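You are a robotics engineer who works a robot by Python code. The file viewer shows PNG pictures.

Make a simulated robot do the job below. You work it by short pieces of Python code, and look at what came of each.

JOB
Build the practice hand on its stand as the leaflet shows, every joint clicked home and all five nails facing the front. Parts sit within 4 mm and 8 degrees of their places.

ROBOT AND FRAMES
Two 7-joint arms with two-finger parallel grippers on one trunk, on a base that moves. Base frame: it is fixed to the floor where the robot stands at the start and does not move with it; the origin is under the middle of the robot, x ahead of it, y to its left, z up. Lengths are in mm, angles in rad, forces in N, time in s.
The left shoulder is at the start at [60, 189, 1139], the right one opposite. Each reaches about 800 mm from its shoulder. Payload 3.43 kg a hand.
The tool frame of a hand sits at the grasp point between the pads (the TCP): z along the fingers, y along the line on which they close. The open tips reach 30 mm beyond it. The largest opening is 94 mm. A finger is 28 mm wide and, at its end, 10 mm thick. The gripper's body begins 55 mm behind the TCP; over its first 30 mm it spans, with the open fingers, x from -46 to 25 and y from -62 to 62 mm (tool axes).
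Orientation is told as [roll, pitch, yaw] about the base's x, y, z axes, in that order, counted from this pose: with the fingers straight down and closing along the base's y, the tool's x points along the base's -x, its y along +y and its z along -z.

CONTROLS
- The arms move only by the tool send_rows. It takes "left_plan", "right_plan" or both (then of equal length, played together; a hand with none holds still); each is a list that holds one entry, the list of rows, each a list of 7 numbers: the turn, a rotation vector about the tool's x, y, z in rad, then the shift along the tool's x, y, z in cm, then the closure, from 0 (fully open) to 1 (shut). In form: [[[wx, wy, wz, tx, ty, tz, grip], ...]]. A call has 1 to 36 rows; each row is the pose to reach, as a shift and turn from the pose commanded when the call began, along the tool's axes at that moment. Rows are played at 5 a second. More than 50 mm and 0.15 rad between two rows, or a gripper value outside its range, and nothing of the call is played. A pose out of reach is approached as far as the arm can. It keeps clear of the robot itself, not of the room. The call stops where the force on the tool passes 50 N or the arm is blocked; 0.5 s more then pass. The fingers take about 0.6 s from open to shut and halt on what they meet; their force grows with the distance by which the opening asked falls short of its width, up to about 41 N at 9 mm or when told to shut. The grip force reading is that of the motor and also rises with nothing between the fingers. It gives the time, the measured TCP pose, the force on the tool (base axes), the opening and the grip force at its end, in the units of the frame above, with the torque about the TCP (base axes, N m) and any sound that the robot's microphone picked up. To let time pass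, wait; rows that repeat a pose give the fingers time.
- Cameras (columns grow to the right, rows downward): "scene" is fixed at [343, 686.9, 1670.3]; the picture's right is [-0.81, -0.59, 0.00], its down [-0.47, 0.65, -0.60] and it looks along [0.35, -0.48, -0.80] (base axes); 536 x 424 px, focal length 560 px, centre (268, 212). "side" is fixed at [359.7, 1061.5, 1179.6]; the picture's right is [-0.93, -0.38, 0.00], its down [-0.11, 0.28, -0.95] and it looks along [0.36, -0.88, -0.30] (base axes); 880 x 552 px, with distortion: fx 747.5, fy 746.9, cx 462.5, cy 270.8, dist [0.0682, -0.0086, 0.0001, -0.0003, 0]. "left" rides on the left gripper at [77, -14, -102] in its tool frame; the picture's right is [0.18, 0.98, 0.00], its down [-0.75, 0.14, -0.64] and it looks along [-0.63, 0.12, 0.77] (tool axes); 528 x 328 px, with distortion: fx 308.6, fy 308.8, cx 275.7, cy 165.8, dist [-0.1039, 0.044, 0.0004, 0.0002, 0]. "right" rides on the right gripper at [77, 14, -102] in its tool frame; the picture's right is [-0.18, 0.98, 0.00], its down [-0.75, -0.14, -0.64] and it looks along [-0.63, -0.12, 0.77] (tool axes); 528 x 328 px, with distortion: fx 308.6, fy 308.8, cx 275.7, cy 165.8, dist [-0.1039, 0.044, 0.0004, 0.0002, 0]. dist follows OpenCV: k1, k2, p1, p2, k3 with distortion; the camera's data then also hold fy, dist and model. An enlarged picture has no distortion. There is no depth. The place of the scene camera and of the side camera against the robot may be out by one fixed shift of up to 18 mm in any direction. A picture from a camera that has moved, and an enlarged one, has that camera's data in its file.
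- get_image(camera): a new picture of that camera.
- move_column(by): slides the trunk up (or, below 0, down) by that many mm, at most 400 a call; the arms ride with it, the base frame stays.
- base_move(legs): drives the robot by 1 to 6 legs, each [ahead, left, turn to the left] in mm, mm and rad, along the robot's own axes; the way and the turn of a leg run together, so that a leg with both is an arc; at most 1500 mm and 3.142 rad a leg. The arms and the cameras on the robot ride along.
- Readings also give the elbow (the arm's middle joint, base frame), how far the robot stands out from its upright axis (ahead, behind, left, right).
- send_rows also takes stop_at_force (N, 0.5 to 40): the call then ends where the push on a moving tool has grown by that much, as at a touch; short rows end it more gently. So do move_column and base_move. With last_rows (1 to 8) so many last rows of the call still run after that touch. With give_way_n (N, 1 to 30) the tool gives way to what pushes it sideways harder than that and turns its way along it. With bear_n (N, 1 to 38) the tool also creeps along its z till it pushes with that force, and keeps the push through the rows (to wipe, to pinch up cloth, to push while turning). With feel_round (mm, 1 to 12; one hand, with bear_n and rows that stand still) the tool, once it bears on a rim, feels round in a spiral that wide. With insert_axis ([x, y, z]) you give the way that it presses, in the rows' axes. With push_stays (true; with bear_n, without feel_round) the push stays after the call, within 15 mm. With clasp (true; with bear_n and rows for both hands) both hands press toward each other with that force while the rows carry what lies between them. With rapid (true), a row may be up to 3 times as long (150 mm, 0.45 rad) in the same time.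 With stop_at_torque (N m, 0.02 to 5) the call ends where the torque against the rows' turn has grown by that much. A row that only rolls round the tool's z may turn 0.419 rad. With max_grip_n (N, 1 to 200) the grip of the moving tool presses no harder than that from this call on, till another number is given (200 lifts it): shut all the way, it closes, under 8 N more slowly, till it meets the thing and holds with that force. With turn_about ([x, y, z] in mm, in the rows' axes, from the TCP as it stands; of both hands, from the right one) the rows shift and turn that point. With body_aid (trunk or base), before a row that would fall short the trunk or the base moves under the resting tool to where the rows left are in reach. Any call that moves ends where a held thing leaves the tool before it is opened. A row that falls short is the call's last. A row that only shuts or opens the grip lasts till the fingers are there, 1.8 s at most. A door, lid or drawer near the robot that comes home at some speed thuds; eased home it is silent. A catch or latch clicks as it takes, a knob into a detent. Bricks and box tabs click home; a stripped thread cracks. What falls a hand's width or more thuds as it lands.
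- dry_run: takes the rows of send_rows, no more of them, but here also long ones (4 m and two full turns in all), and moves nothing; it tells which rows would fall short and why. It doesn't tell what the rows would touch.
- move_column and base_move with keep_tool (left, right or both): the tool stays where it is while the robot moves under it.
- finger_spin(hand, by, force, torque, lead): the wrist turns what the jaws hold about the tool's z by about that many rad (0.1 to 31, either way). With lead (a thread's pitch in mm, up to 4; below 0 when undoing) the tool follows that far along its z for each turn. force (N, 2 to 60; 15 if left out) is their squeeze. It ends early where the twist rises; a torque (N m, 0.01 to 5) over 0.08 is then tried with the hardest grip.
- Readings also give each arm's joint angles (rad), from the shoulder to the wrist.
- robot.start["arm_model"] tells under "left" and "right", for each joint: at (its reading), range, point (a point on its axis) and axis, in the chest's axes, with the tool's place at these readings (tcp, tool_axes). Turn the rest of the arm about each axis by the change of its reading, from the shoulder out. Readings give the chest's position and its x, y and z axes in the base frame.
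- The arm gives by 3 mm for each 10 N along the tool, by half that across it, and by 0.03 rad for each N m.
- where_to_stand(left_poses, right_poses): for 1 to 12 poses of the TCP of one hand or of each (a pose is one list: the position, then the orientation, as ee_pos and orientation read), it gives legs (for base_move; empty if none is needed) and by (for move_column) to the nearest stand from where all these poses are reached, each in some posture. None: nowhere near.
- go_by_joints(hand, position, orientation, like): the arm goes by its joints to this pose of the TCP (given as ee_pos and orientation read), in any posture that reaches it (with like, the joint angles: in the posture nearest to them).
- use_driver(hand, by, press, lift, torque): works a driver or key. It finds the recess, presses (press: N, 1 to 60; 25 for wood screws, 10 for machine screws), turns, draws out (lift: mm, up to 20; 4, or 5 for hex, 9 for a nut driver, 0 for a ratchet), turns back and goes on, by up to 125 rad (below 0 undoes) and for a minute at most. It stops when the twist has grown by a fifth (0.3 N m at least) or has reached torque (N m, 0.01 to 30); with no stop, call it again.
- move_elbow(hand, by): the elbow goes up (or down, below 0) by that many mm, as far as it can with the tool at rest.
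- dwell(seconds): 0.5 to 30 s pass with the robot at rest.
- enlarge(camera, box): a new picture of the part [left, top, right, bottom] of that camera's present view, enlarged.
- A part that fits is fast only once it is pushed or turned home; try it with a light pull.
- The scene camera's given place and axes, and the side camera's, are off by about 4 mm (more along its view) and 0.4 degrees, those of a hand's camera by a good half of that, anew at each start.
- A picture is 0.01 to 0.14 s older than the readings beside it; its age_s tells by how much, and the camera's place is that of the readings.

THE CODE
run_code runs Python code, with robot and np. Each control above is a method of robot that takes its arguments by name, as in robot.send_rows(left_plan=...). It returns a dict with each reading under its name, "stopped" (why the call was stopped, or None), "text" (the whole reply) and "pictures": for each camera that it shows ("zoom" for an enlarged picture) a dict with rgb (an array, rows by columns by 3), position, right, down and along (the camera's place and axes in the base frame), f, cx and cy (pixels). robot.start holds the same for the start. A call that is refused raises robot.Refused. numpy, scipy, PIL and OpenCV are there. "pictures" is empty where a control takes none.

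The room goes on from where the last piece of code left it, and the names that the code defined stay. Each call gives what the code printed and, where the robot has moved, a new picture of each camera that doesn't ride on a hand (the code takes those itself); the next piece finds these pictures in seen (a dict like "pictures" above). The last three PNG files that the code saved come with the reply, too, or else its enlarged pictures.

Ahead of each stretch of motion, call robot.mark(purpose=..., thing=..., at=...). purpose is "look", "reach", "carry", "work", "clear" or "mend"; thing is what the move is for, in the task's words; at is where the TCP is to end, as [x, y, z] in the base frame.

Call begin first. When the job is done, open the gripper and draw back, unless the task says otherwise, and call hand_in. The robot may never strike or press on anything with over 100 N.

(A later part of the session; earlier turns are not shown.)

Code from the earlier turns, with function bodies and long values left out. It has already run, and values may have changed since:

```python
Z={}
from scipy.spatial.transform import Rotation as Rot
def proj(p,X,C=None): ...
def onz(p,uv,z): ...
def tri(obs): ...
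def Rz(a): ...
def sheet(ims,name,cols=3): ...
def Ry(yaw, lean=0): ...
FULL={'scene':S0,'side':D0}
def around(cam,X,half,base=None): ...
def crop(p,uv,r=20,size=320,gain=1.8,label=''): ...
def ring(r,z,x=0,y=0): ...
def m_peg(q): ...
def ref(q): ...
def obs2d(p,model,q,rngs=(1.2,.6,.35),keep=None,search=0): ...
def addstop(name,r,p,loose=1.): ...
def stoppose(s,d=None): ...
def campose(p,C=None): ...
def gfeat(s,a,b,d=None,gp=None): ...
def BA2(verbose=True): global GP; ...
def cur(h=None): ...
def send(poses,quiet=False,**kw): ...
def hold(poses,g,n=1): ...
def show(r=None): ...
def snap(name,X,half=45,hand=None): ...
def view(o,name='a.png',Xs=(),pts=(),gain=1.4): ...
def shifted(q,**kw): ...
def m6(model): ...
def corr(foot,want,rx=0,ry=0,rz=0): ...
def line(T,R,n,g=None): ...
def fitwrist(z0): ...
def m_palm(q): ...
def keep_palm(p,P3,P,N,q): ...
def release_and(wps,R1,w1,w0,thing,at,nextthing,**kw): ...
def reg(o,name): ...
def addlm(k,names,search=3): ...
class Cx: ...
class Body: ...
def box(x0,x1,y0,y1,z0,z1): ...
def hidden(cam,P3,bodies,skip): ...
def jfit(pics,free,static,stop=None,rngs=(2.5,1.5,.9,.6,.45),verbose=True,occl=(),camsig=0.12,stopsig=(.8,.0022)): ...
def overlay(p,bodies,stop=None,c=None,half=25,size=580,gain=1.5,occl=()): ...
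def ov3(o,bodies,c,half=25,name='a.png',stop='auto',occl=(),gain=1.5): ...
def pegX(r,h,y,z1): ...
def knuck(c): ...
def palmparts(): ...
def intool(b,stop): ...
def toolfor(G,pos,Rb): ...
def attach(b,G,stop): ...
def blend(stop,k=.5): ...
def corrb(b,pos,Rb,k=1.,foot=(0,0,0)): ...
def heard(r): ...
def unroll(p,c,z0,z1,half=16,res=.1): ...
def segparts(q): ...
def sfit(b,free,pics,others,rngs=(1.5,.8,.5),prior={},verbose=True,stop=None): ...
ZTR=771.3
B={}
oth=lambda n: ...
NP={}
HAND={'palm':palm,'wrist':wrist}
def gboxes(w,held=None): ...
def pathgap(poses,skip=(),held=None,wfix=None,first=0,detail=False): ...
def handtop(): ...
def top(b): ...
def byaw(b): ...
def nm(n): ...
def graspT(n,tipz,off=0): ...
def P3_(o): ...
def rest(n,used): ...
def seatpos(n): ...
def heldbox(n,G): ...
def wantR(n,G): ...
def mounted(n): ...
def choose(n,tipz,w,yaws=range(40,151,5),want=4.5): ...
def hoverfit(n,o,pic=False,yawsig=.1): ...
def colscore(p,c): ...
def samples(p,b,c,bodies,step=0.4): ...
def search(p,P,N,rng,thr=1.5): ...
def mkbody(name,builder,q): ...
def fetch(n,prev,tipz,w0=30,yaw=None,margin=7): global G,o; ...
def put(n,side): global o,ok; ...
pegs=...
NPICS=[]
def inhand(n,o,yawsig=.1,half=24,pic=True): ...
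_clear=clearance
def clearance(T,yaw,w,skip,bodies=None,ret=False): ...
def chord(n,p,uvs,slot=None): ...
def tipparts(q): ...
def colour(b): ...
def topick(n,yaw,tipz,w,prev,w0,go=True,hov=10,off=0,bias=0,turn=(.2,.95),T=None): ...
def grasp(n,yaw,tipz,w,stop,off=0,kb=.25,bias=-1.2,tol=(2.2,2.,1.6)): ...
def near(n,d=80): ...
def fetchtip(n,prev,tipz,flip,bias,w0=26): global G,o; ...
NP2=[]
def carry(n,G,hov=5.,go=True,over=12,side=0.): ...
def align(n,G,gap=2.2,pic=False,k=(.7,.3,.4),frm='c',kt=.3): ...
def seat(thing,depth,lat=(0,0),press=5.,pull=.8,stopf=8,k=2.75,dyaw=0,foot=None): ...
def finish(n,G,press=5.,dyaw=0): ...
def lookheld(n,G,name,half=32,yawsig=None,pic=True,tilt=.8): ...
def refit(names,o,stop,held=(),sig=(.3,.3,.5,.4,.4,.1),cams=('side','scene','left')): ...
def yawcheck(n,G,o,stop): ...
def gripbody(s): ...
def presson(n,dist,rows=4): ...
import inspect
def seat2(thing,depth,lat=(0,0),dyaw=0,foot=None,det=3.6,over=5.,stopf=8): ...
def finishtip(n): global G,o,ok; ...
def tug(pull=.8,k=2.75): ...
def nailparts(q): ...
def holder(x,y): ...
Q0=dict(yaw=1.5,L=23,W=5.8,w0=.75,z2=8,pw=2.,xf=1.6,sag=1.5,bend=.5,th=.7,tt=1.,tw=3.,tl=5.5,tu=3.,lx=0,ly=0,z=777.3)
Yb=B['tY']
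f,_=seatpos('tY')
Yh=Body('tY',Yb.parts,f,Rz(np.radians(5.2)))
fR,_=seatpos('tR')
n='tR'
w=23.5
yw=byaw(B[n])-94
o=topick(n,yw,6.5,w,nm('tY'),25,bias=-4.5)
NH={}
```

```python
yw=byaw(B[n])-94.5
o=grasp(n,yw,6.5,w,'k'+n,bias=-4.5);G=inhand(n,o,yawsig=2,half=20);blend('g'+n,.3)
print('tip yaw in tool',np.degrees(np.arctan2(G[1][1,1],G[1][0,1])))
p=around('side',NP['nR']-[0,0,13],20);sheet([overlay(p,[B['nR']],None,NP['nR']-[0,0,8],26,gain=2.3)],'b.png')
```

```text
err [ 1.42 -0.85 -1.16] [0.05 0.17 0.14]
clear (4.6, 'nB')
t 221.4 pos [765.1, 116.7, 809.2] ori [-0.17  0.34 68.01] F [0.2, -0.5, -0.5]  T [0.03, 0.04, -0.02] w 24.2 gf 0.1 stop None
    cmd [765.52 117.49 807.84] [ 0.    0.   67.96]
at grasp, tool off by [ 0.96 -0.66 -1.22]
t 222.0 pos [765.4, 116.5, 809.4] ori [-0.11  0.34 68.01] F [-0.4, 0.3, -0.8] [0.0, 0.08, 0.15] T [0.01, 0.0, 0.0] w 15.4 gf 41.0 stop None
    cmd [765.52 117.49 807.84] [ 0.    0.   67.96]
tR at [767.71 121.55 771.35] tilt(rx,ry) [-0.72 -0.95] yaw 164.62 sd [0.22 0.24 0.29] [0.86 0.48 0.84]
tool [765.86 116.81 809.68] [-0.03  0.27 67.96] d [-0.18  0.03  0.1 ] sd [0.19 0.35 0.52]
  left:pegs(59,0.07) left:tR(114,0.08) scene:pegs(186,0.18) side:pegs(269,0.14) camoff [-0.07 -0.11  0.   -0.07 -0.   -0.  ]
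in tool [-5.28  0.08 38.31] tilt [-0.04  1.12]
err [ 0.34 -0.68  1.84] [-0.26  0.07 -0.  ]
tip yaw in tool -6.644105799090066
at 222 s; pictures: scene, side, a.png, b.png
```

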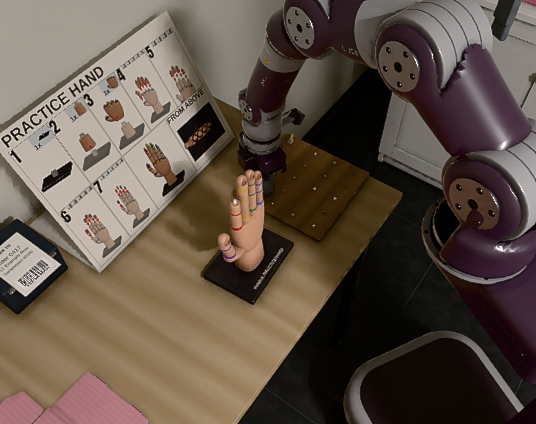

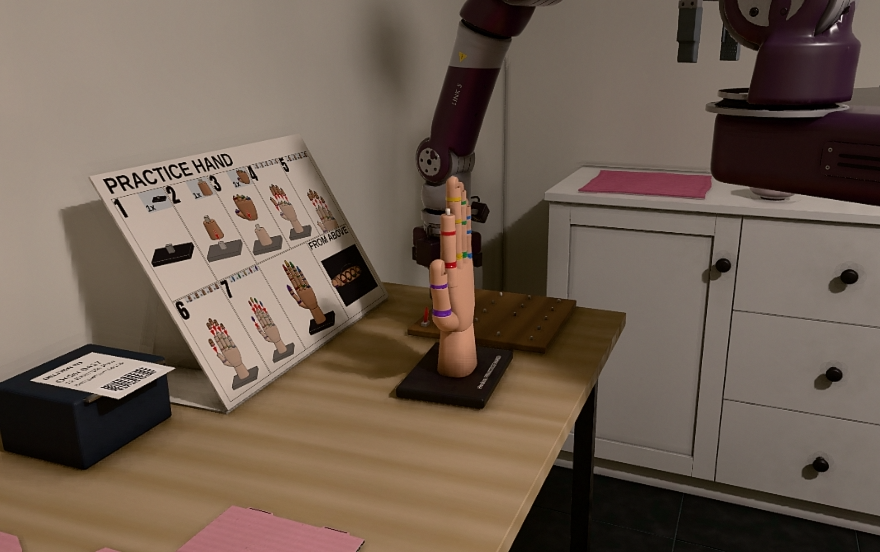

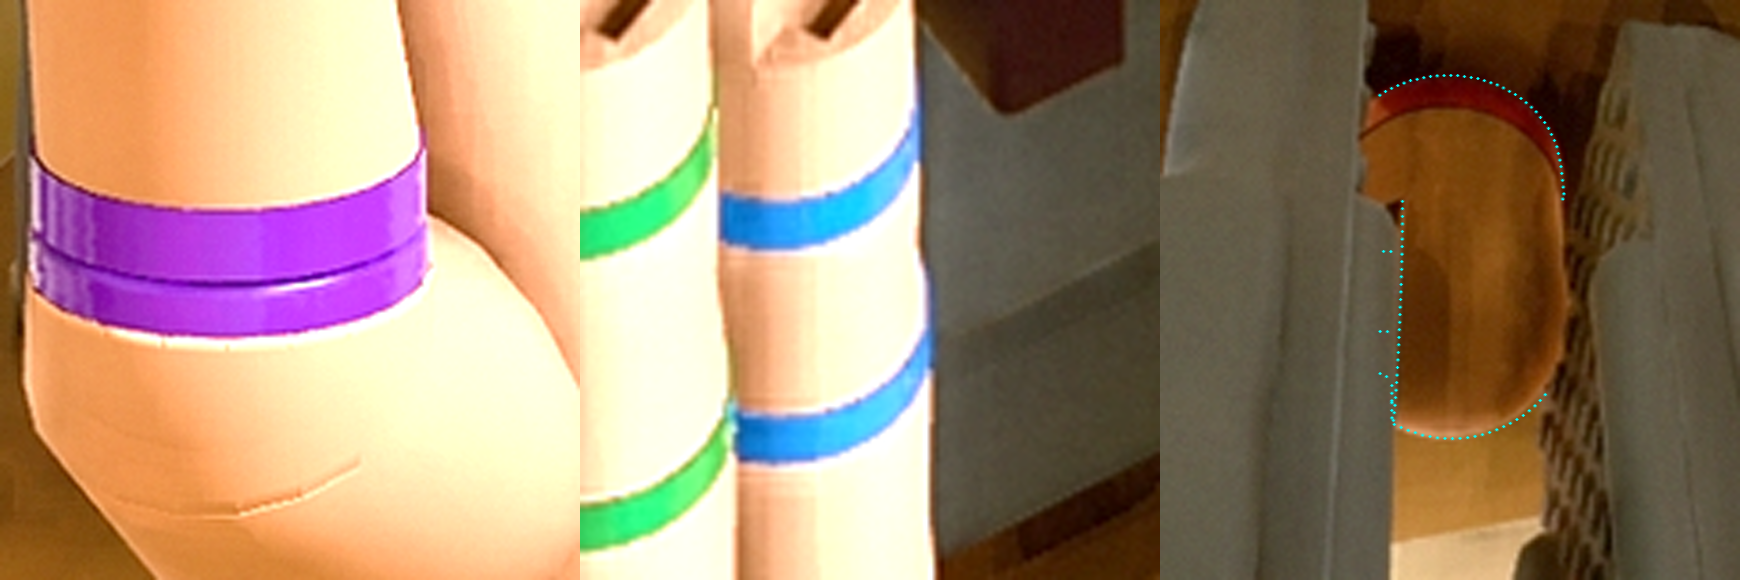

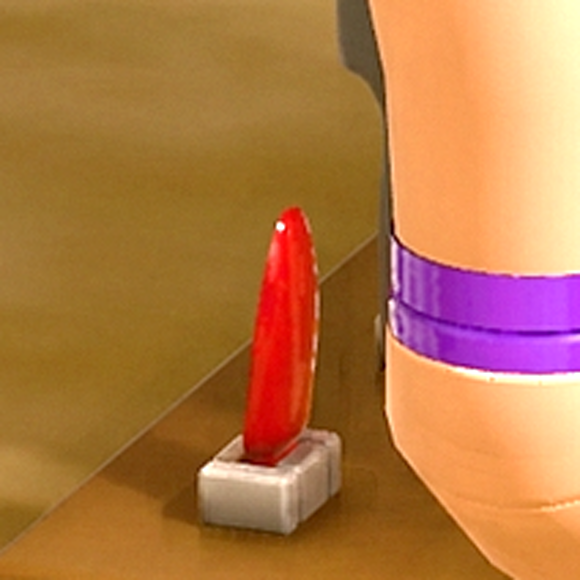

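```python
G=(G[0],Rz(np.radians(1.5))@G[1]);print(np.degrees(np.arctan2(G[1][1,1],G[1][0,1])))
o=carry('tR',G,side=3.5)
if o: G=intool(B['tR'],'ctR')
```

```text
-5.144105799090066
gaps 6.3nR 6.3nR 12.5nR 25.6nR 40.9nR 52.4nR 54.8tB 49.9tB 42.9tB 40.0tB 39.8tB 43.1tB 50.8tB 58.2tG 63.4tB 62.8tB 62.7tB 59.1tB 55.1tB 52.4tB 51.2tB 50.9tG 39.6tG 25.3tY 14.7tY 11.9tY 7.9tY 8.3tY 4.8mR
29 rows 4.8
t 228.3 pos [684.9, 305.0, 1029.8] ori [  1.26  -0.23 -89.95] F [0.6, -1.0, 0.4]  T [-0.02, -0.03, 0.0] w 15.4 gf 40.9 stop None
    cmd [ 685.19  304.75 1030.75] [  1.12  -0.07 -89.95]
tR at [685.04 299.92 993.07] tilt(rx,ry) [0.8  0.33] yaw 7.35 sd [0.1  0.15 0.1 ] [0.69 0.35 0.97]
tool [ 684.17  305.29 1031.16] [  1.46  -0.18 -89.93] d [-0.63  0.54  0.72] sd [0.16 0.23 0.23]
  left:mR(61,0.14) left:pP(2,0.67) left:pR(73,0.23) left:palm(123,0.29) left:tG(43,0.06) left:tP(60,0.14) left:tR(115,0.07) left:tY(56,0.35) scene:mB(64,0.05) scene:mG(65,0.05) scene:mR(86,0.11) scene:mY(55,0.09) scene:pB(61,0.09) scene:pG(74,0.05) scene:pR(137,0.07) scene:pY(87,0.07) scene:palm(310,0.10) scene:tB(59,0.03) scene:tR(42,0.17) side:mB(58,0.03) side:mG(71,0.04) side:mR(234,0.04) side:mY(87,0.02) side:pB(37,0.04) side:pG(65,0.03) side:pR(64,0.03) side:pY(67,0.07) side:tB(125,0.06) side:tG(55,0.04) side:tR(113,0.07) side:tY(9,0.05) camoff [-0.02 -0.03  0.08 -0.06  0.01 -0.  ]
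in tool [-5.25 -0.1  38.12] was [-5.28  0.08 38.31] yaw in tool [-7.25 -5.14]
err [-1.02  0.54  0.41] [-0.11 -0.34  0.02]
foot - seat [-1.3   3.98 13.02]
at 228 s; pictures: scene, side, a.png
```

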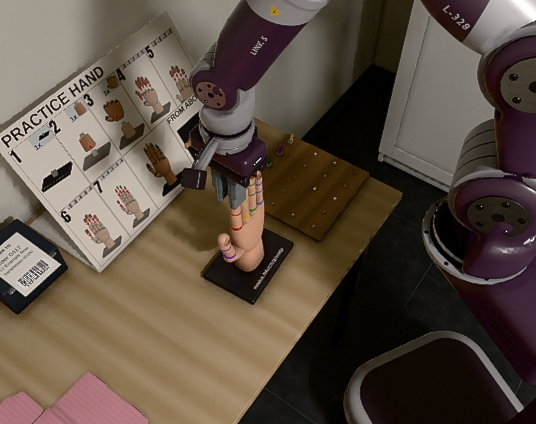

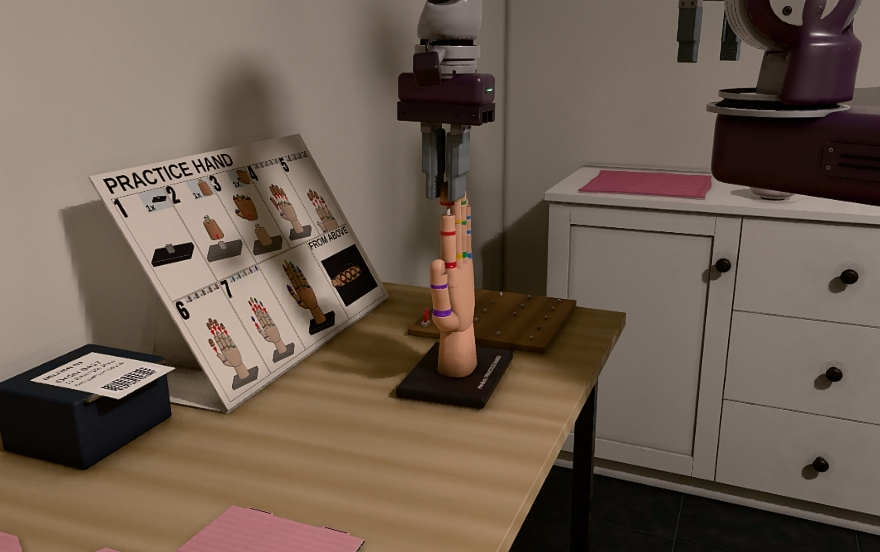

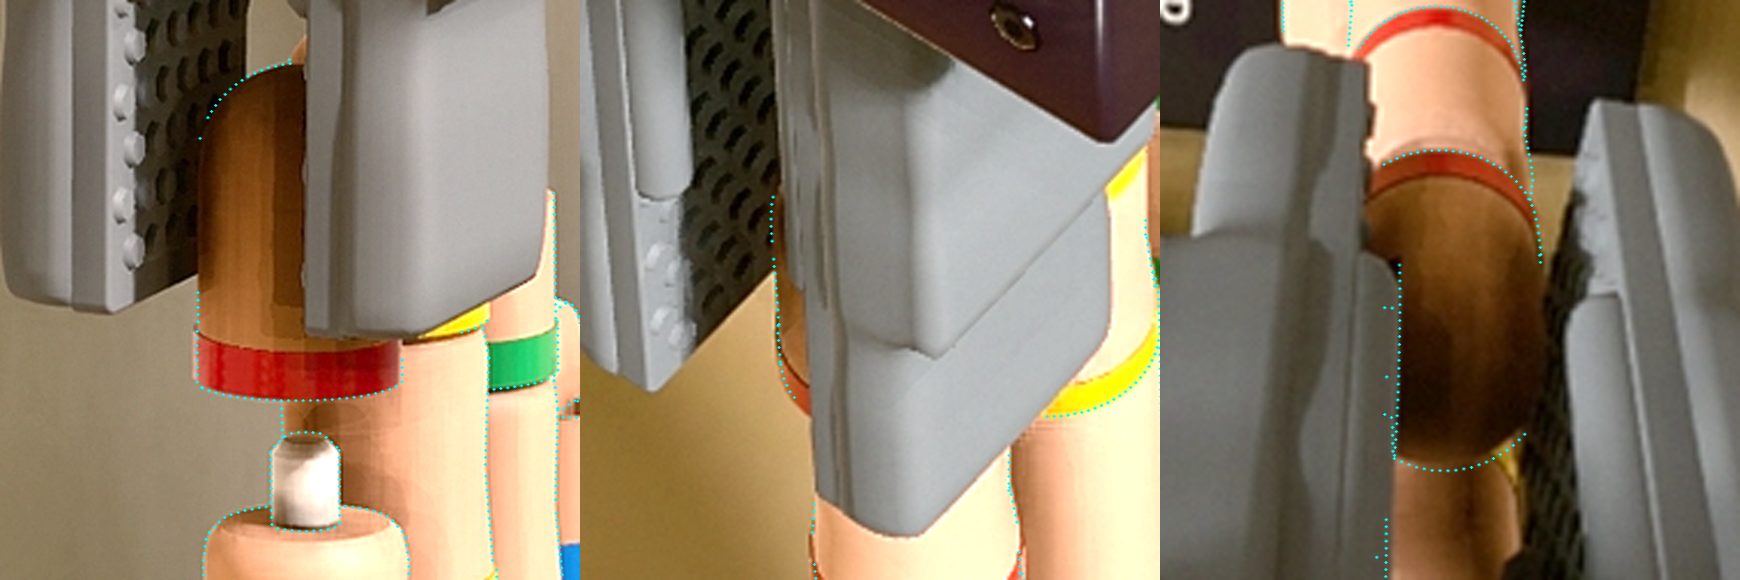

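```python
src=inspect.getsource(lookheld).replace('[1.2,1.2,.8,1.5,1.5,4]','[1.2,1.2,.8,1.5,1.5,YS]');exec(src);YS=.1
b=B['tR'];b.R=Rz(np.radians(5.2-byaw(b)))@b.R;G=intool(b,'ctR')
finishtip('tR')
```

```text
t 229.2 pos [684.5, 302.1, 1028.3] ori [  1.26  -0.11 -89.95] F [0.3, 0.5, -0.7]  T [0.02, -0.03, -0.03] w 15.4 gf 40.6 stop None
    cmd [ 685.71  301.09 1027.48] [  1.21  -0.31 -89.95]
tR at [685.75 296.95 990.25] tilt(rx,ry) [ 0.61 -0.23] yaw 5.20 sd [0.12 0.16 0.09] [0.61 0.4  0.1 ]
tool [ 684.88  302.08 1028.41] [  1.47  -0.19 -89.93] d [0.09 0.12 0.01] sd [0.16 0.21 0.22]
  left:mR(71,0.11) left:pR(83,0.36) left:palm(134,0.23) left:tG(39,0.03) left:tP(37,0.09) left:tR(115,0.16) left:tY(36,0.23) scene:mB(64,0.04) scene:mG(61,0.04) scene:mR(110,0.15) scene:mY(51,0.08) scene:pB(64,0.11) scene:pG(73,0.03) scene:pR(127,0.06) scene:pY(80,0.06) scene:palm(305,0.11) scene:tB(56,0.04) scene:tR(45,0.09) side:mB(58,0.04) side:mG(70,0.03) side:mR(233,0.04) side:mY(78,0.02) side:pB(43,0.04) side:pG(71,0.04) side:pR(76,0.03) side:pY(73,0.07) side:tB(127,0.06) side:tG(40,0.06) side:tR(113,0.07) side:tY(9,0.26) camoff [-0.02 -0.04  0.05  0.02 -0.   -0.01]
in tool [-5.   -0.12 38.18] was [-5.25 -0.1  38.12] yaw in tool [-5.11 -5.1 ]
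err [-0.83  0.99  0.93] [ 0.12 -0.26  0.03]
foot - seat [-0.59  1.01 10.2 ]
t 230.3 pos [686.4, 300.9, 1022.8] ori [  1.2   -0.17 -89.95] F [-1.2, 0.5, 5.0]  T [-0.04, 0.01, -0.01] w 15.4 gf 40.8 stop None
    cmd [ 686.13  300.39 1020.88] [  1.21  -0.31 -89.95]
t 231.5 pos [684.7, 300.8, 1018.1] ori [  1.49  -0.06 -89.9 ] F [0.7, 2.0, 11.2]  T [0.05, 0.02, -0.01] w 15.4 gf 41.1 stop None
    ['heard: snap']
    cmd [ 686.13  300.39 1012.28] [  1.21  -0.31 -89.95]
t 232.1 pos [684.5, 300.8, 1018.2] ori [  1.32  -0.17 -89.9 ] F [1.4, 0.5, -1.7]  T [0.06, -0.02, 0.01] w 15.4 gf 40.8 stop None
    cmd [ 686.13  300.39 1018.55] [  1.21  -0.31 -89.95]
t 232.6 pos [684.9, 300.7, 1018.3] ori [  1.15  -0.11 -89.95] F [0.1, 0.0, -5.1]  T [0.07, -0.01, 0.06] w 15.4 gf 41.2 stop None
    cmd [ 686.13  300.39 1019.63] [  1.21  -0.31 -89.95]
pull -5.1 holds
tR at [686.06 295.86 979.93] tilt(rx,ry) [0.78 0.09] yaw 5.18 sd [0.11 0.15 0.1 ] [0.67 0.4  0.1 ]
tool [ 685.34  301.11 1018.19] [  1.29  -0.15 -89.95] d [ 0.58  0.62 -0.04] sd [0.16 0.23 0.27]
  left:mR(61,0.10) left:pP(3,0.55) left:pR(65,0.27) left:palm(128,0.22) left:tG(19,0.03) left:tP(56,0.13) left:tR(116,0.16) left:tY(51,0.23) scene:mB(64,0.06) scene:mG(44,0.05) scene:mR(86,0.10) scene:mY(15,0.11) scene:pB(63,0.09) scene:pG(78,0.06) scene:pR(133,0.12) scene:pY(85,0.06) scene:palm(319,0.10) scene:tB(24,0.06) scene:tP(35,0.25) scene:tR(42,0.08) side:mB(58,0.04) side:mG(68,0.04) side:mR(140,0.10) side:mY(49,0.02) side:pB(64,0.07) side:pG(92,0.03) side:pR(115,0.02) side:pY(90,0.09) side:palm(1,0.22) side:tB(126,0.06) side:tG(12,0.03) side:tR(111,0.08) side:tY(24,0.21) camoff [ 0.14 -0.05  0.21 -0.04 -0.02  0.  ]
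in tool [-5.14 -0.15 38.28] was [-5.   -0.12 38.18] yaw in tool [-5.11 -5.11]
err [-0.79  0.72 -1.43] [ 0.16 -0.08  0.  ]
foot - seat [-0.28 -0.08 -0.12]
at 233 s; pictures: scene, side, a.png
```

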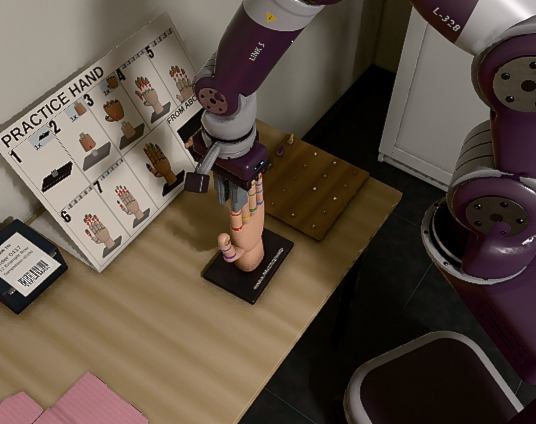

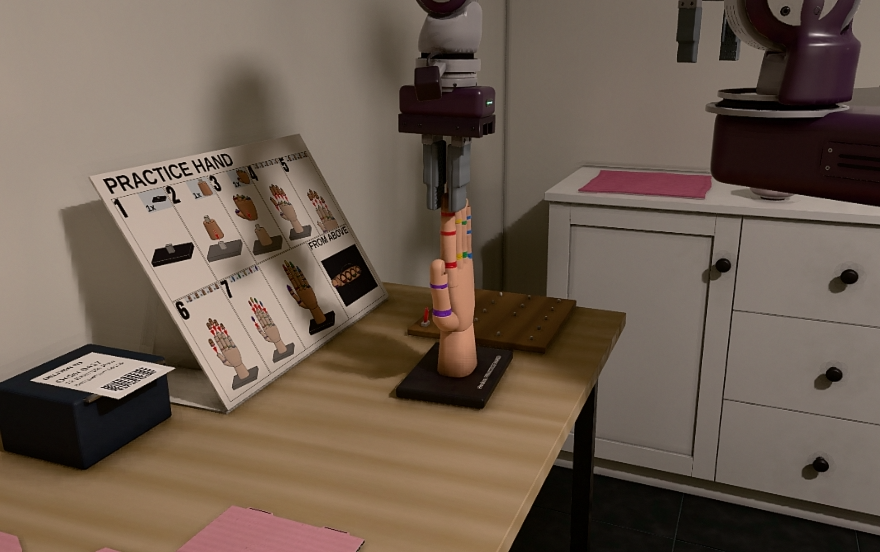

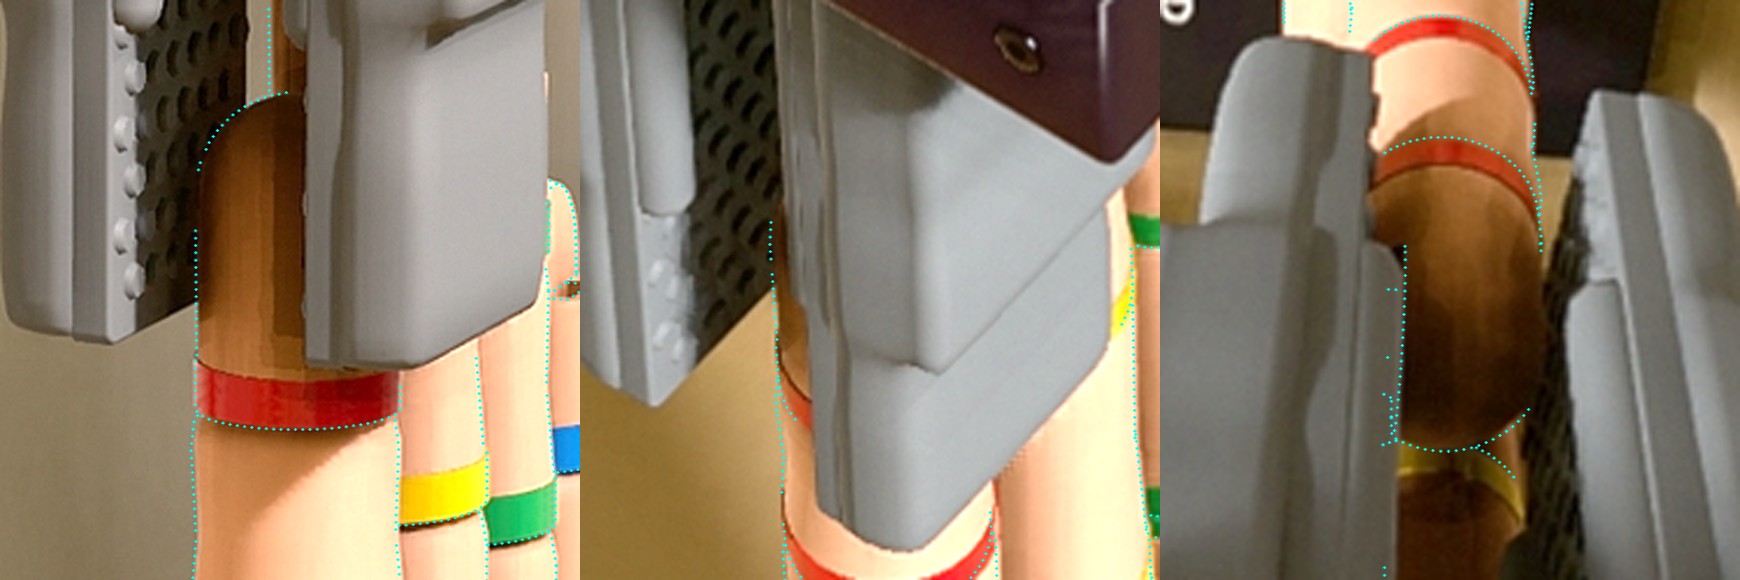

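```python
def holdparts(q):
    a,b,h,r=q['a'],q['b'],q['h'],.7
    X=np.r_[box(-a,a,-b+r,b-r,r,h-r),box(-a+r,a-r,-b,b,r,h-r),box(-a+r,a-r,-b+r,b-r,0,h)];return [(X,True,None,1.)]
HOLD={};ims=[]
for k,pics in [('nR',[NPICS[0],NPICS[3]]),('nB',[NPICS[1],NH['nB']]),('nG',[NPICS[2]]),('nP',[]),('nY',[NP2[0]])]:
    q=dict(x=NP[k][0]+2,y=NP[k][1],z=ZTR,yaw=1.5,a=4.4,b=6.6,h=5.2)
    if HOLD: q.update({u:HOLD['nR'].q[u] for u in'abh'})
    oc=mkbody(k,nailparts,dict(Q0,x=NP[k][0]+1.8,y=NP[k][1],lx=-1.5,W=7,xf=2.5,th=2.5,sag=1))
    P=([Z['side_trayL']] if k in('nR','nY','nG') else [])+[Z['scene_tray']]+pics
    b=mkbody('h'+k,holdparts,q);b=sfit(b,['x','y'],P,[oc],rngs=(2,1.2,.7))
    if not HOLD: b=sfit(b,['x','y','a','b','h'],P,[oc],rngs=(.9,.6,.4))
    HOLD[k]=b;ims+=[overlay(p,[b],None,b.W([0,0,5]),12,size=380,gain=2.,occl=[oc]) for p in P]
sheet(ims,'a.png',5)
print({k:(round(v.q['zl'],2),round(v.q['L'],2),round(v.q['dc'],2),round(v.q['st'],2),round(v.q['sw'],2),round(byaw(v),1)) for k,v in HAND.items() if k[0]=='t'})
sd,sc=seen['side'],seen['scene']
```

```text
hnR {'x': 792.78, 'y': 135.58} n 266 med 0.089
hnR {'x': 792.76, 'y': 136.1, 'a': 4.35, 'b': 6.37, 'h': 6.28} n 272 med 0.057
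hnB {'x': 793.95, 'y': 94.7} n 213 med 0.064
hnG {'x': 795.1, 'y': 53.79} n 184 med 0.063
hnP {'x': 796.23, 'y': 12.75} n 49 med 0.045
hnY {'x': 797.32, 'y': -27.99} n 185 med 0.064
{'tP': (np.float64(15.22), np.float64(31.16), np.float64(5.3), 2.3, 3.3, np.float64(7.3)), 'tB': (np.float64(14.99), np.float64(24.97), np.float64(2.81), 2.3, 3.3, np.float64(5.1)), 'tG': (np.float64(15.31), np.float64(25.94), np.float64(3.57), 2.3, 3.3, np.float64(5.4)), 'tY': (np.float64(15.21), np.float64(26.95), np.float64(4.03), 2.3, 3.3, np.float64(5.3))}
at 233 s; pictures: a.png
```

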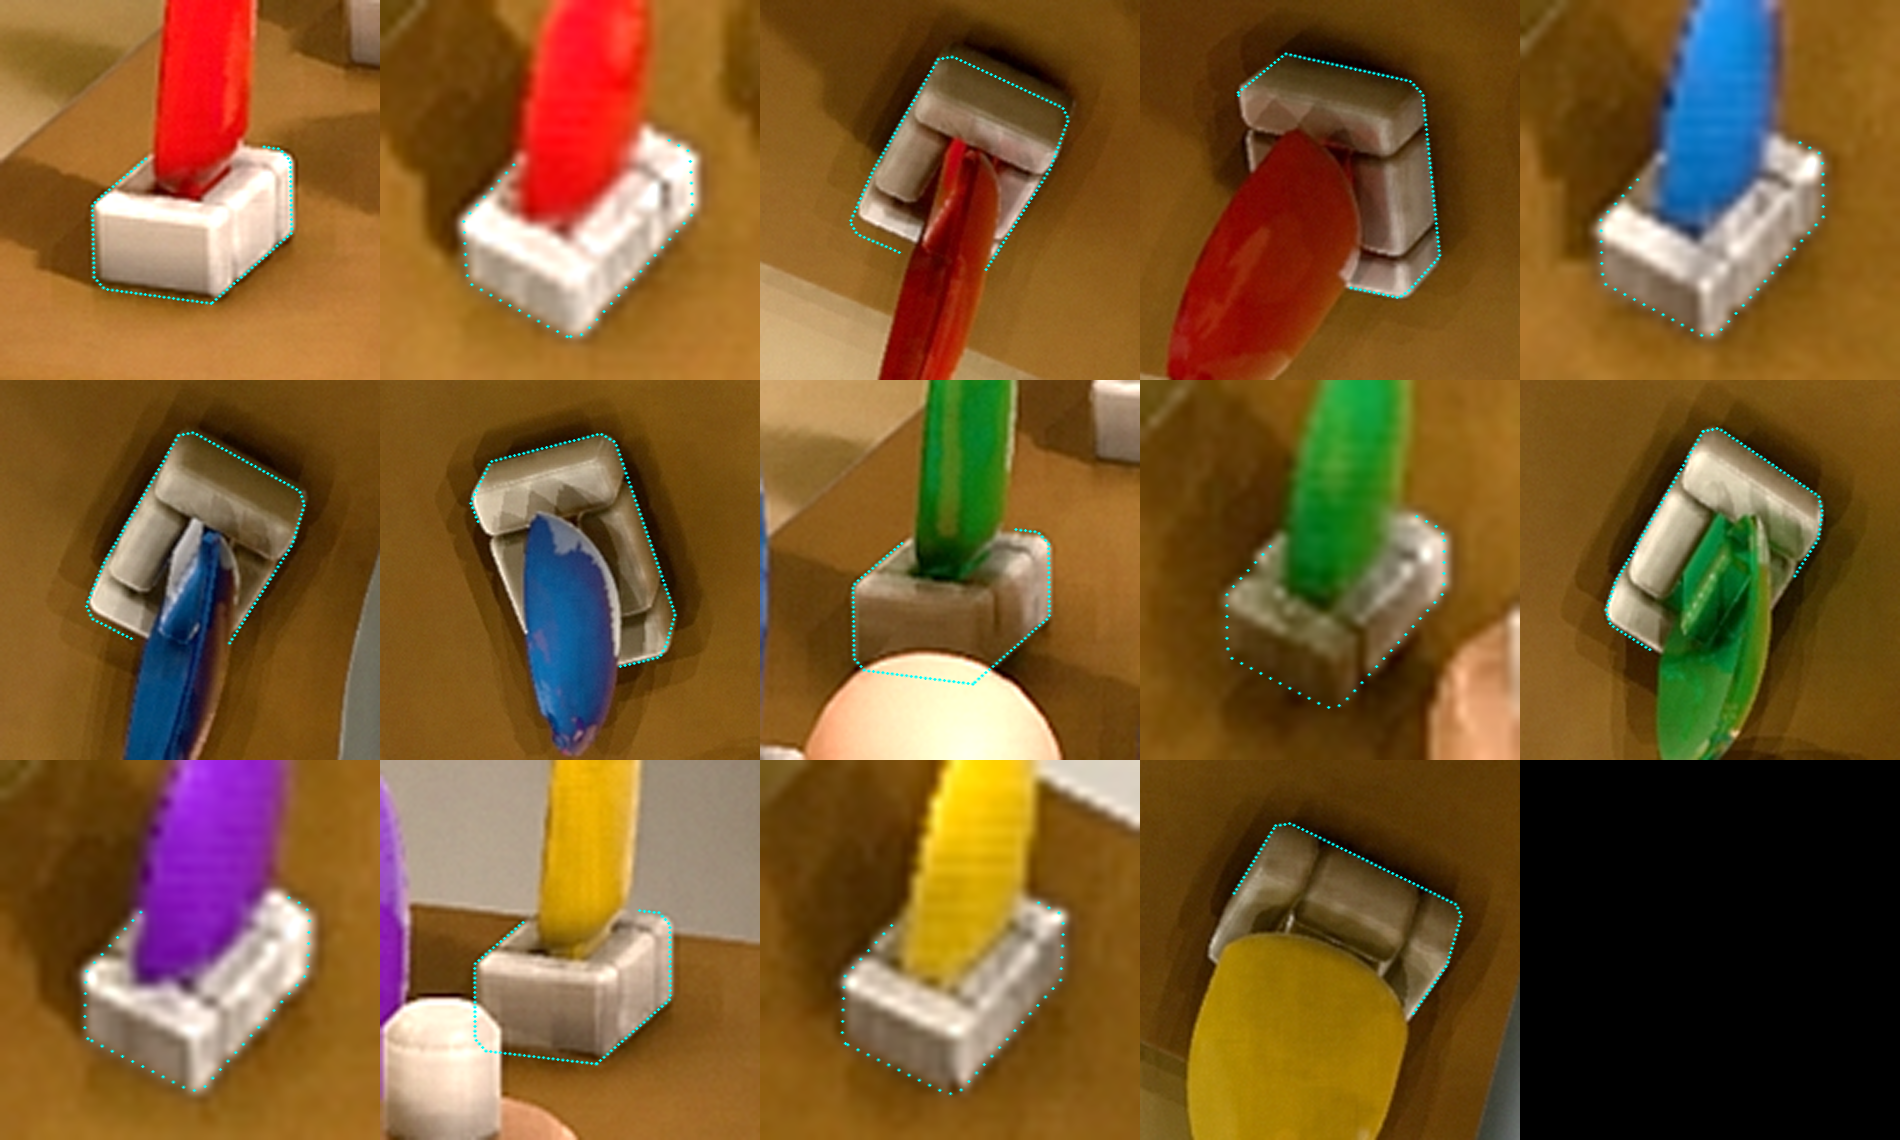

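```python
def mknail(n,q):
    b=mkbody(n,nailparts,q)
    for c in b.parts: c.col=(n[1],1)
    return b
_mk0=mkbody
def mkbody(name,builder,q):
    b=_mk0(name,builder,q)
    if name[0]=='n':
        for c in b.parts: c.col=(name[1],1)
    return b
HOLD['nR'].t[1]=135.7
for h in HOLD.values(): h.q['h']=5.9;h.q['y']=h.t[1]
HOLD={k:mkbody('h'+k,holdparts,h.q) for k,h in HOLD.items()}
ims=[];NB={}
for n in ['nR','nB','nG','nY','nP']:
    h=HOLD[n];q=dict(Q0,x=h.t[0],y=h.t[1],z=777.5,L=22.5);b=mkbody(n,nailparts,q);pics=[Z['side_trayL'],Z['scene_tray']]
    b=sfit(b,['xf','lx','W','L'],pics,[h],rngs=(1.5,1.),verbose=False)
    b=sfit(b,['z','xf','lx','W','L','z2','pw','sag','w0'],pics,[h],rngs=(1.,.7,.5,.4),prior=dict(pw=.4,w0=.1,z=.5,sag=.5,bend=.5,W=1))
    NB[n]=b;ims+=[overlay(p,[b],None,b.W([0,0,10]),16,size=390,gain=2.,occl=[h]) for p in pics]
sheet(ims[0::2]+ims[1::2],'a.png',5)
```

```text
nR {'z': 776.75, 'xf': 0.65, 'lx': -1.94, 'W': 6.66, 'L': 23.6, 'z2': 5.99, 'pw': 2.06, 'sag': 0.26, 'w0': 0.53} n 181 med 0.051
nB {'z': 777.47, 'xf': 0.48, 'lx': -2.12, 'W': 6.59, 'L': 22.87, 'z2': 10.72, 'pw': 1.15, 'sag': -0.18, 'w0': 0.72} n 182 med 0.064
nG {'z': 777.15, 'xf': 0.45, 'lx': -2.19, 'W': 6.56, 'L': 23.13, 'z2': 8.51, 'pw': 1.7, 'sag': -0.02, 'w0': 0.83} n 176 med 0.051
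nY {'z': 777.29, 'xf': 0.79, 'lx': -2.16, 'W': 6.84, 'L': 23.32, 'z2': 7.95, 'pw': 1.74, 'sag': 0.31, 'w0': 0.63} n 187 med 0.072
nP {'z': 777.49, 'xf': 0.27, 'lx': -2.28, 'W': 7.55, 'L': 22.91, 'z2': 8.47, 'pw': 1.43, 'sag': -0.04, 'w0': 0.48} n 170 med 0.051
at 233 s; pictures: a.png
```

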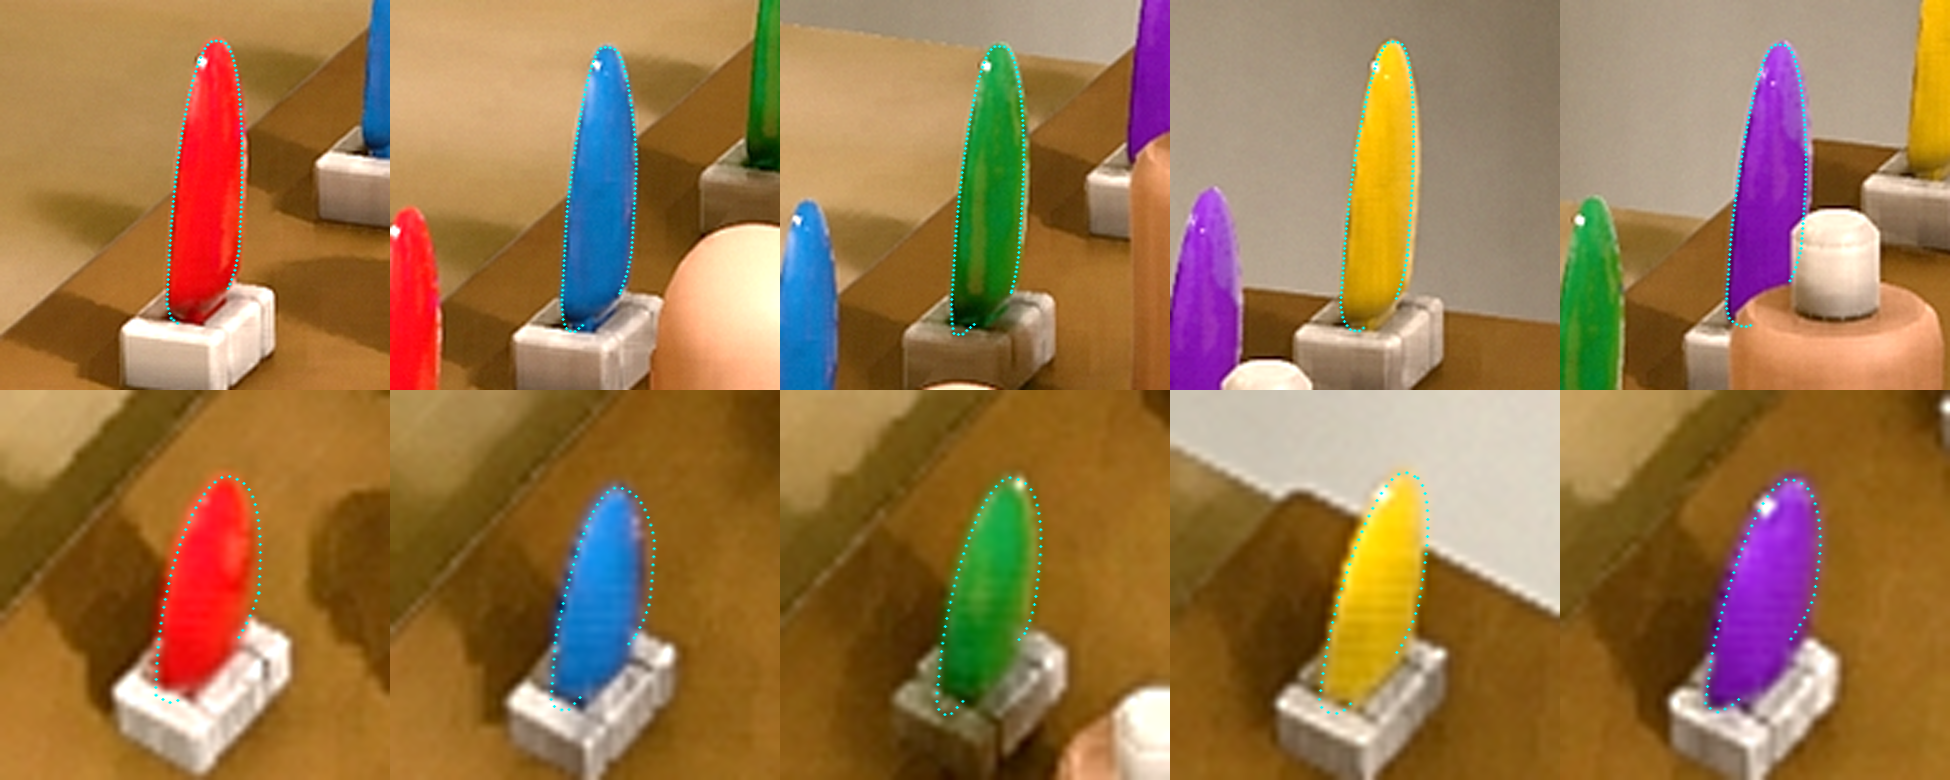

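```python
sd=dict(FULL['side']);sc=dict(FULL['scene'])
for a,b in[((387,296),(235,137)),((299,135),(166,12)),((228,411),(100,272))]: print(tri([(sd,a),(sc,b)]))
print(FULL['side'].keys())
```

```text
[911.52  25.33 765.49]
[1058.56   32.42 1024.37]
[901.49 443.12 761.72]
dict_keys(['position', 'right', 'down', 'along', 'f', 'cx', 'cy', 'fy', 'dist', 'model', 'age_s', 'rgb', 'cam', '_R'])
at 233 s; pictures: none, as the robot has not moved
```

```python
NW={'nP':6.8,'nY':6.0,'nR':5.8,'nG':5.7,'nB':5.2}
Q0=dict(yaw=1.5,L=23,W=5.8,w0=.8,z2=8,pw=1.8,xf=1.5,sag=1.3,bend=.3,th=.8,tt=1.,tw=3.,tl=6.,tu=3.,lx=0,ly=0,z=777.4)
for k,h in HOLD.items():
    b=mkbody(k,nailparts,dict(Q0,x=h.t[0],y=h.t[1],W=NW[k]));a={'nP':-9,'nY':-9}.get(k,-5)
    Q=Rot.from_euler('y',a,degrees=True).as_matrix();pv=b.W([0,0,-3]);b.R=Q@b.R;b.t=pv+Q@(b.t-pv);B[k]=b
def nailT(n,depth,bias):
    h=HOLD[n];return h.W([-.6,0,0])+[0,0,800.4-ZTR-depth+30]-Ry(-88.5)[:,0]*bias
def lookN(n,name,free=True,pic=True,half=22,zc=16):
    b=B[n];c=HOLD[n].W([0,0,zc]);o=snap(name,c,50,hand=(c,55));o['zoom']=around('left',c,22,o['full']);o['zoom']['stop']=name
    st=[pegs]+list(HOLD.values());oc=[x for k,x in {**B,**HAND}.items() if k!=n]
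    jfit([o['left']],[],st,name,occl=oc+[b],rngs=(2.5,1.5,.9,.6),verbose=False)
    jfit([o['left'],o['zoom'],o['scene']],[(b,[.5,.4,.15,2,5,3])] if free else [],st,name,occl=oc+([] if free else [b]),rngs=(2.,1.4,.9,.6,.45))
    if pic: sheet([overlay(o[k],[b]+st,name,c,half if k!='left' else 50,occl=oc,gain=2.2) for k in('left','scene','zoom')],'a.png')
    return o
mounted('tR');n='nP'
o=topick(n,-88.5,0,16,nm('tR'),25,hov=7,T=nailT(n,6,0))
if isinstance(o,dict): o=lookN(n,'k'+n)
```

```text
gaps 4.1tR 4.9tR 9.6tY 19.6tY 20.6tY 31.7tG 49.0tG 58.2tB 73.4tG 70.6tG 73.6tG 78.6tB 70.7nP 46.3nP 26.5nP 13.5nP 7.9nP
17 rows, gap 4.1
t 233.6 pos [684.7, 300.5, 1018.4] ori [  1.43  -0.11 -89.9 ] F [0.6, -0.2, -0.4] [0.7, -0.03, -0.07] T [0.02, 0.01, 0.0] w 25.8 gf 0.0 stop None
    cmd [ 685.74  300.75 1019.66] [  1.21  -0.31 -89.95]
t 237.4 pos [795.6, 12.8, 838.3] ori [ -0.06  -0.06 -88.46] F [-0.5, -0.4, -0.5]  T [0.01, -0.04, 0.02] w 15.3 gf 0.2 stop None
    cmd [795.63  12.74 837.02] [  0.    0.  -88.5]
nP at [796.2   12.72 777.37] tilt(rx,ry) [ -2.06 -15.77] yaw 2.15 sd [0.08 0.22 0.14] [1.15 0.52 0.55]
tool [795.88  11.97 837.94] [ -0.01  -0.09 -88.68] d [-0.05 -0.2   0.05] sd [0.16 0.16 0.25]
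  left:hnG(80,0.08) left:hnP(176,0.10) left:hnY(52,0.11) left:nP(120,0.10) left:pegs(74,0.19) scene:hnG(80,0.13) scene:hnP(81,0.21) scene:hnY(45,0.30) scene:nP(47,0.30) scene:pegs(142,0.14) camoff [ 0.    0.06 -0.   -0.06 -0.21 -0.3 ]
at 237 s; pictures: scene, side, a.png
```

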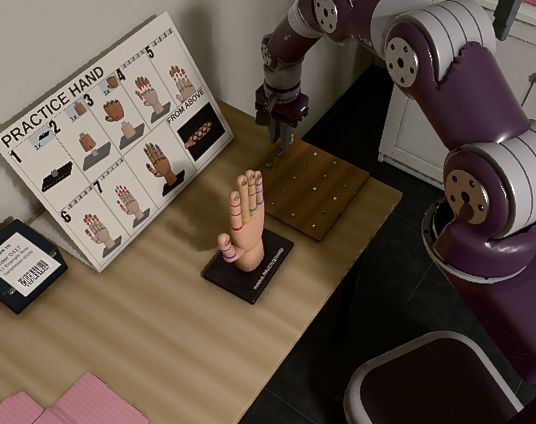

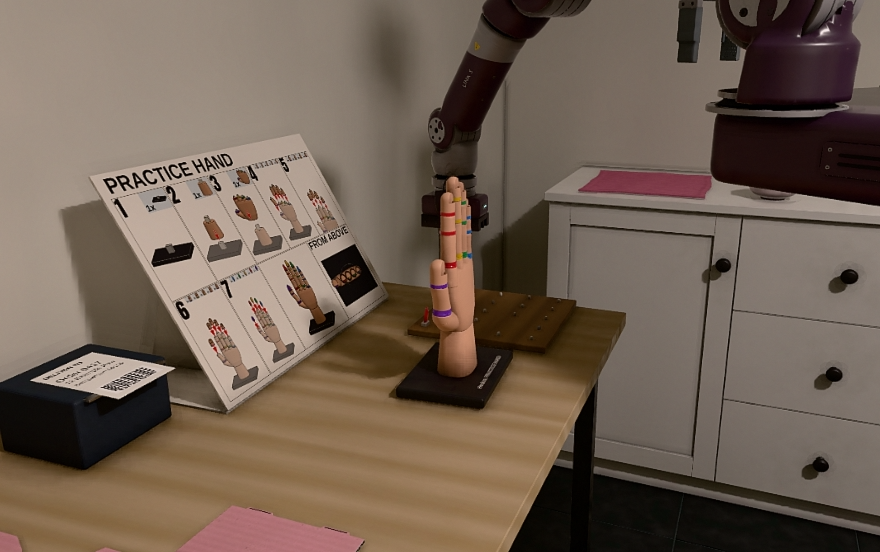

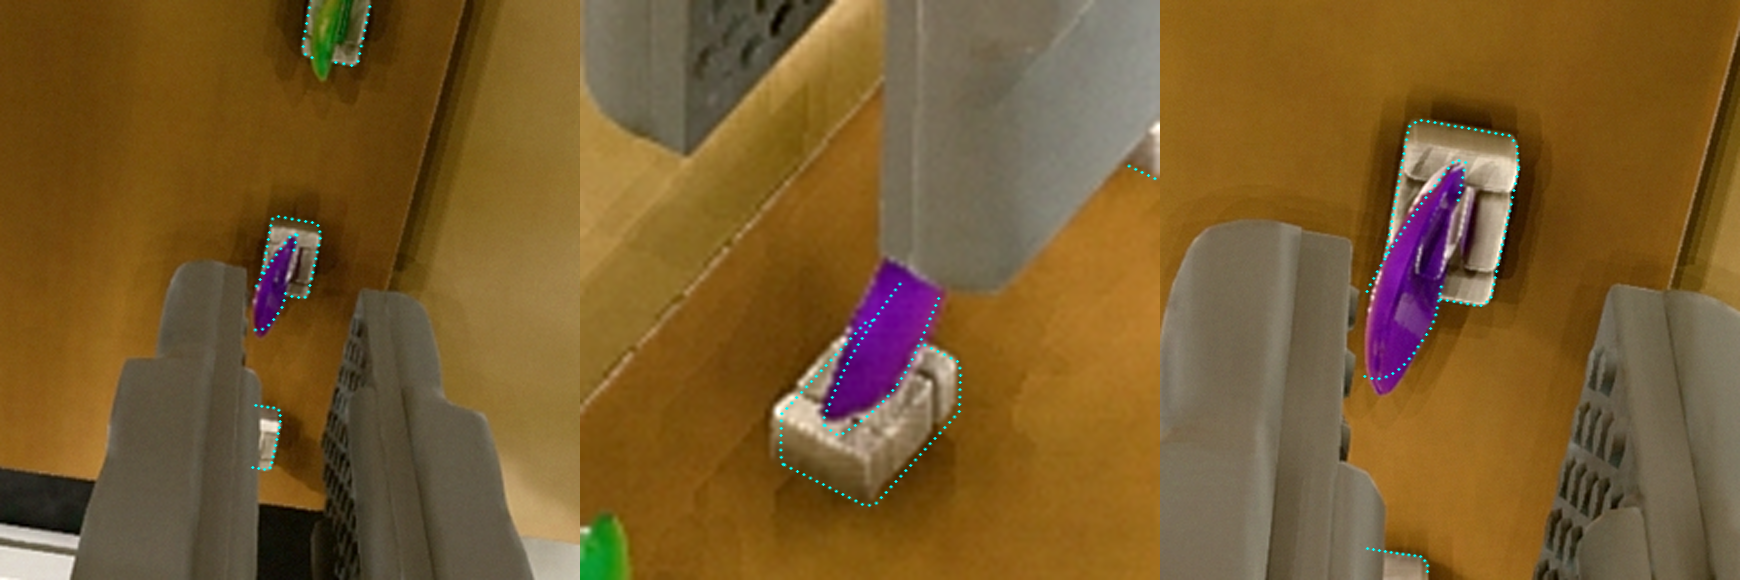

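```python
tray=Body('tray',[Cx(np.array(pegs.W(c.X))-[720,50,ZTR],c.use) for c in pegs.parts]+[Cx(h.W(h.parts[0].X)-[720,50,ZTR],True) for h in HOLD.values()],[720,50,ZTR],np.eye(3))
pp=[around('scene',X,60) for X in([780,30,775],[680,0,775],[680,110,775])]+[around('side',X,60) for X in([780,120,775],[660,40,775])]
for p in pp: p['stop']='knP'
jfit(pp,[(tray,[1,1,.02,.01,.01,.5])],[],'knP',occl=list({**B,**HAND}.values()),rngs=(1.5,1,.6,.45),camsig=.04)
for x in [pegs]+list(HOLD.values())+[B[k] for k in HOLD]: x.t=tray.t+tray.R@(x.t-[720,50,ZTR]);x.R=tray.R@x.R
jfit([o['left']],[],[pegs]+list(HOLD.values()),'knP',occl=list(B.values()),rngs=(1.5,.9,.6))
p=o['zoom'];c=HOLD['nP'].W([0,0,16]);uv=proj(p,c);t_,R_=campose(p);rp=int(22*p['f']/((c-t_)@R_[:,2]))
u=np.array([int(uv[0])-rp,int(uv[1])-rp])+np.array([1381-1160,394])*2*rp/580
for z in(799.5,800,800.5): print(onz(p,u,z))
print(HOLD['nP'].t)
```

```text
tray at [720.34  49.64 771.31] tilt(rx,ry) [-0. -0.] yaw 0.27 sd [0.03 0.04 0.02] [0.01 0.01 0.01]
tool [795.93  12.17 837.89] [ -0.    -0.12 -88.5 ] d [0. 0. 0.] sd [0.8 0.8 0.8]
  scene:tray(1293,0.10) side:tray(933,0.06) camoff [-0.01  0.    0.   -0.01 -0.01  0.01  0.   -0.02  0.01 -0.01]
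tool [796.34  12.12 837.99] [ -0.01  -0.12 -88.52] d [ 0.41 -0.05  0.1 ] sd [0.18 0.18 0.25]
  left:hnG(80,0.10) left:hnP(83,0.11) left:hnY(39,0.10) left:pegs(75,0.11) camoff [-0.01 -0.  ]
[792.15   9.85 799.5 ]
[792.11  10.14 800.  ]
[792.07  10.42 800.5 ]
[796.75  12.76 771.31]
at 237 s; pictures: 692_zoom.png, 693_zoom.png, 694_zoom.png
```

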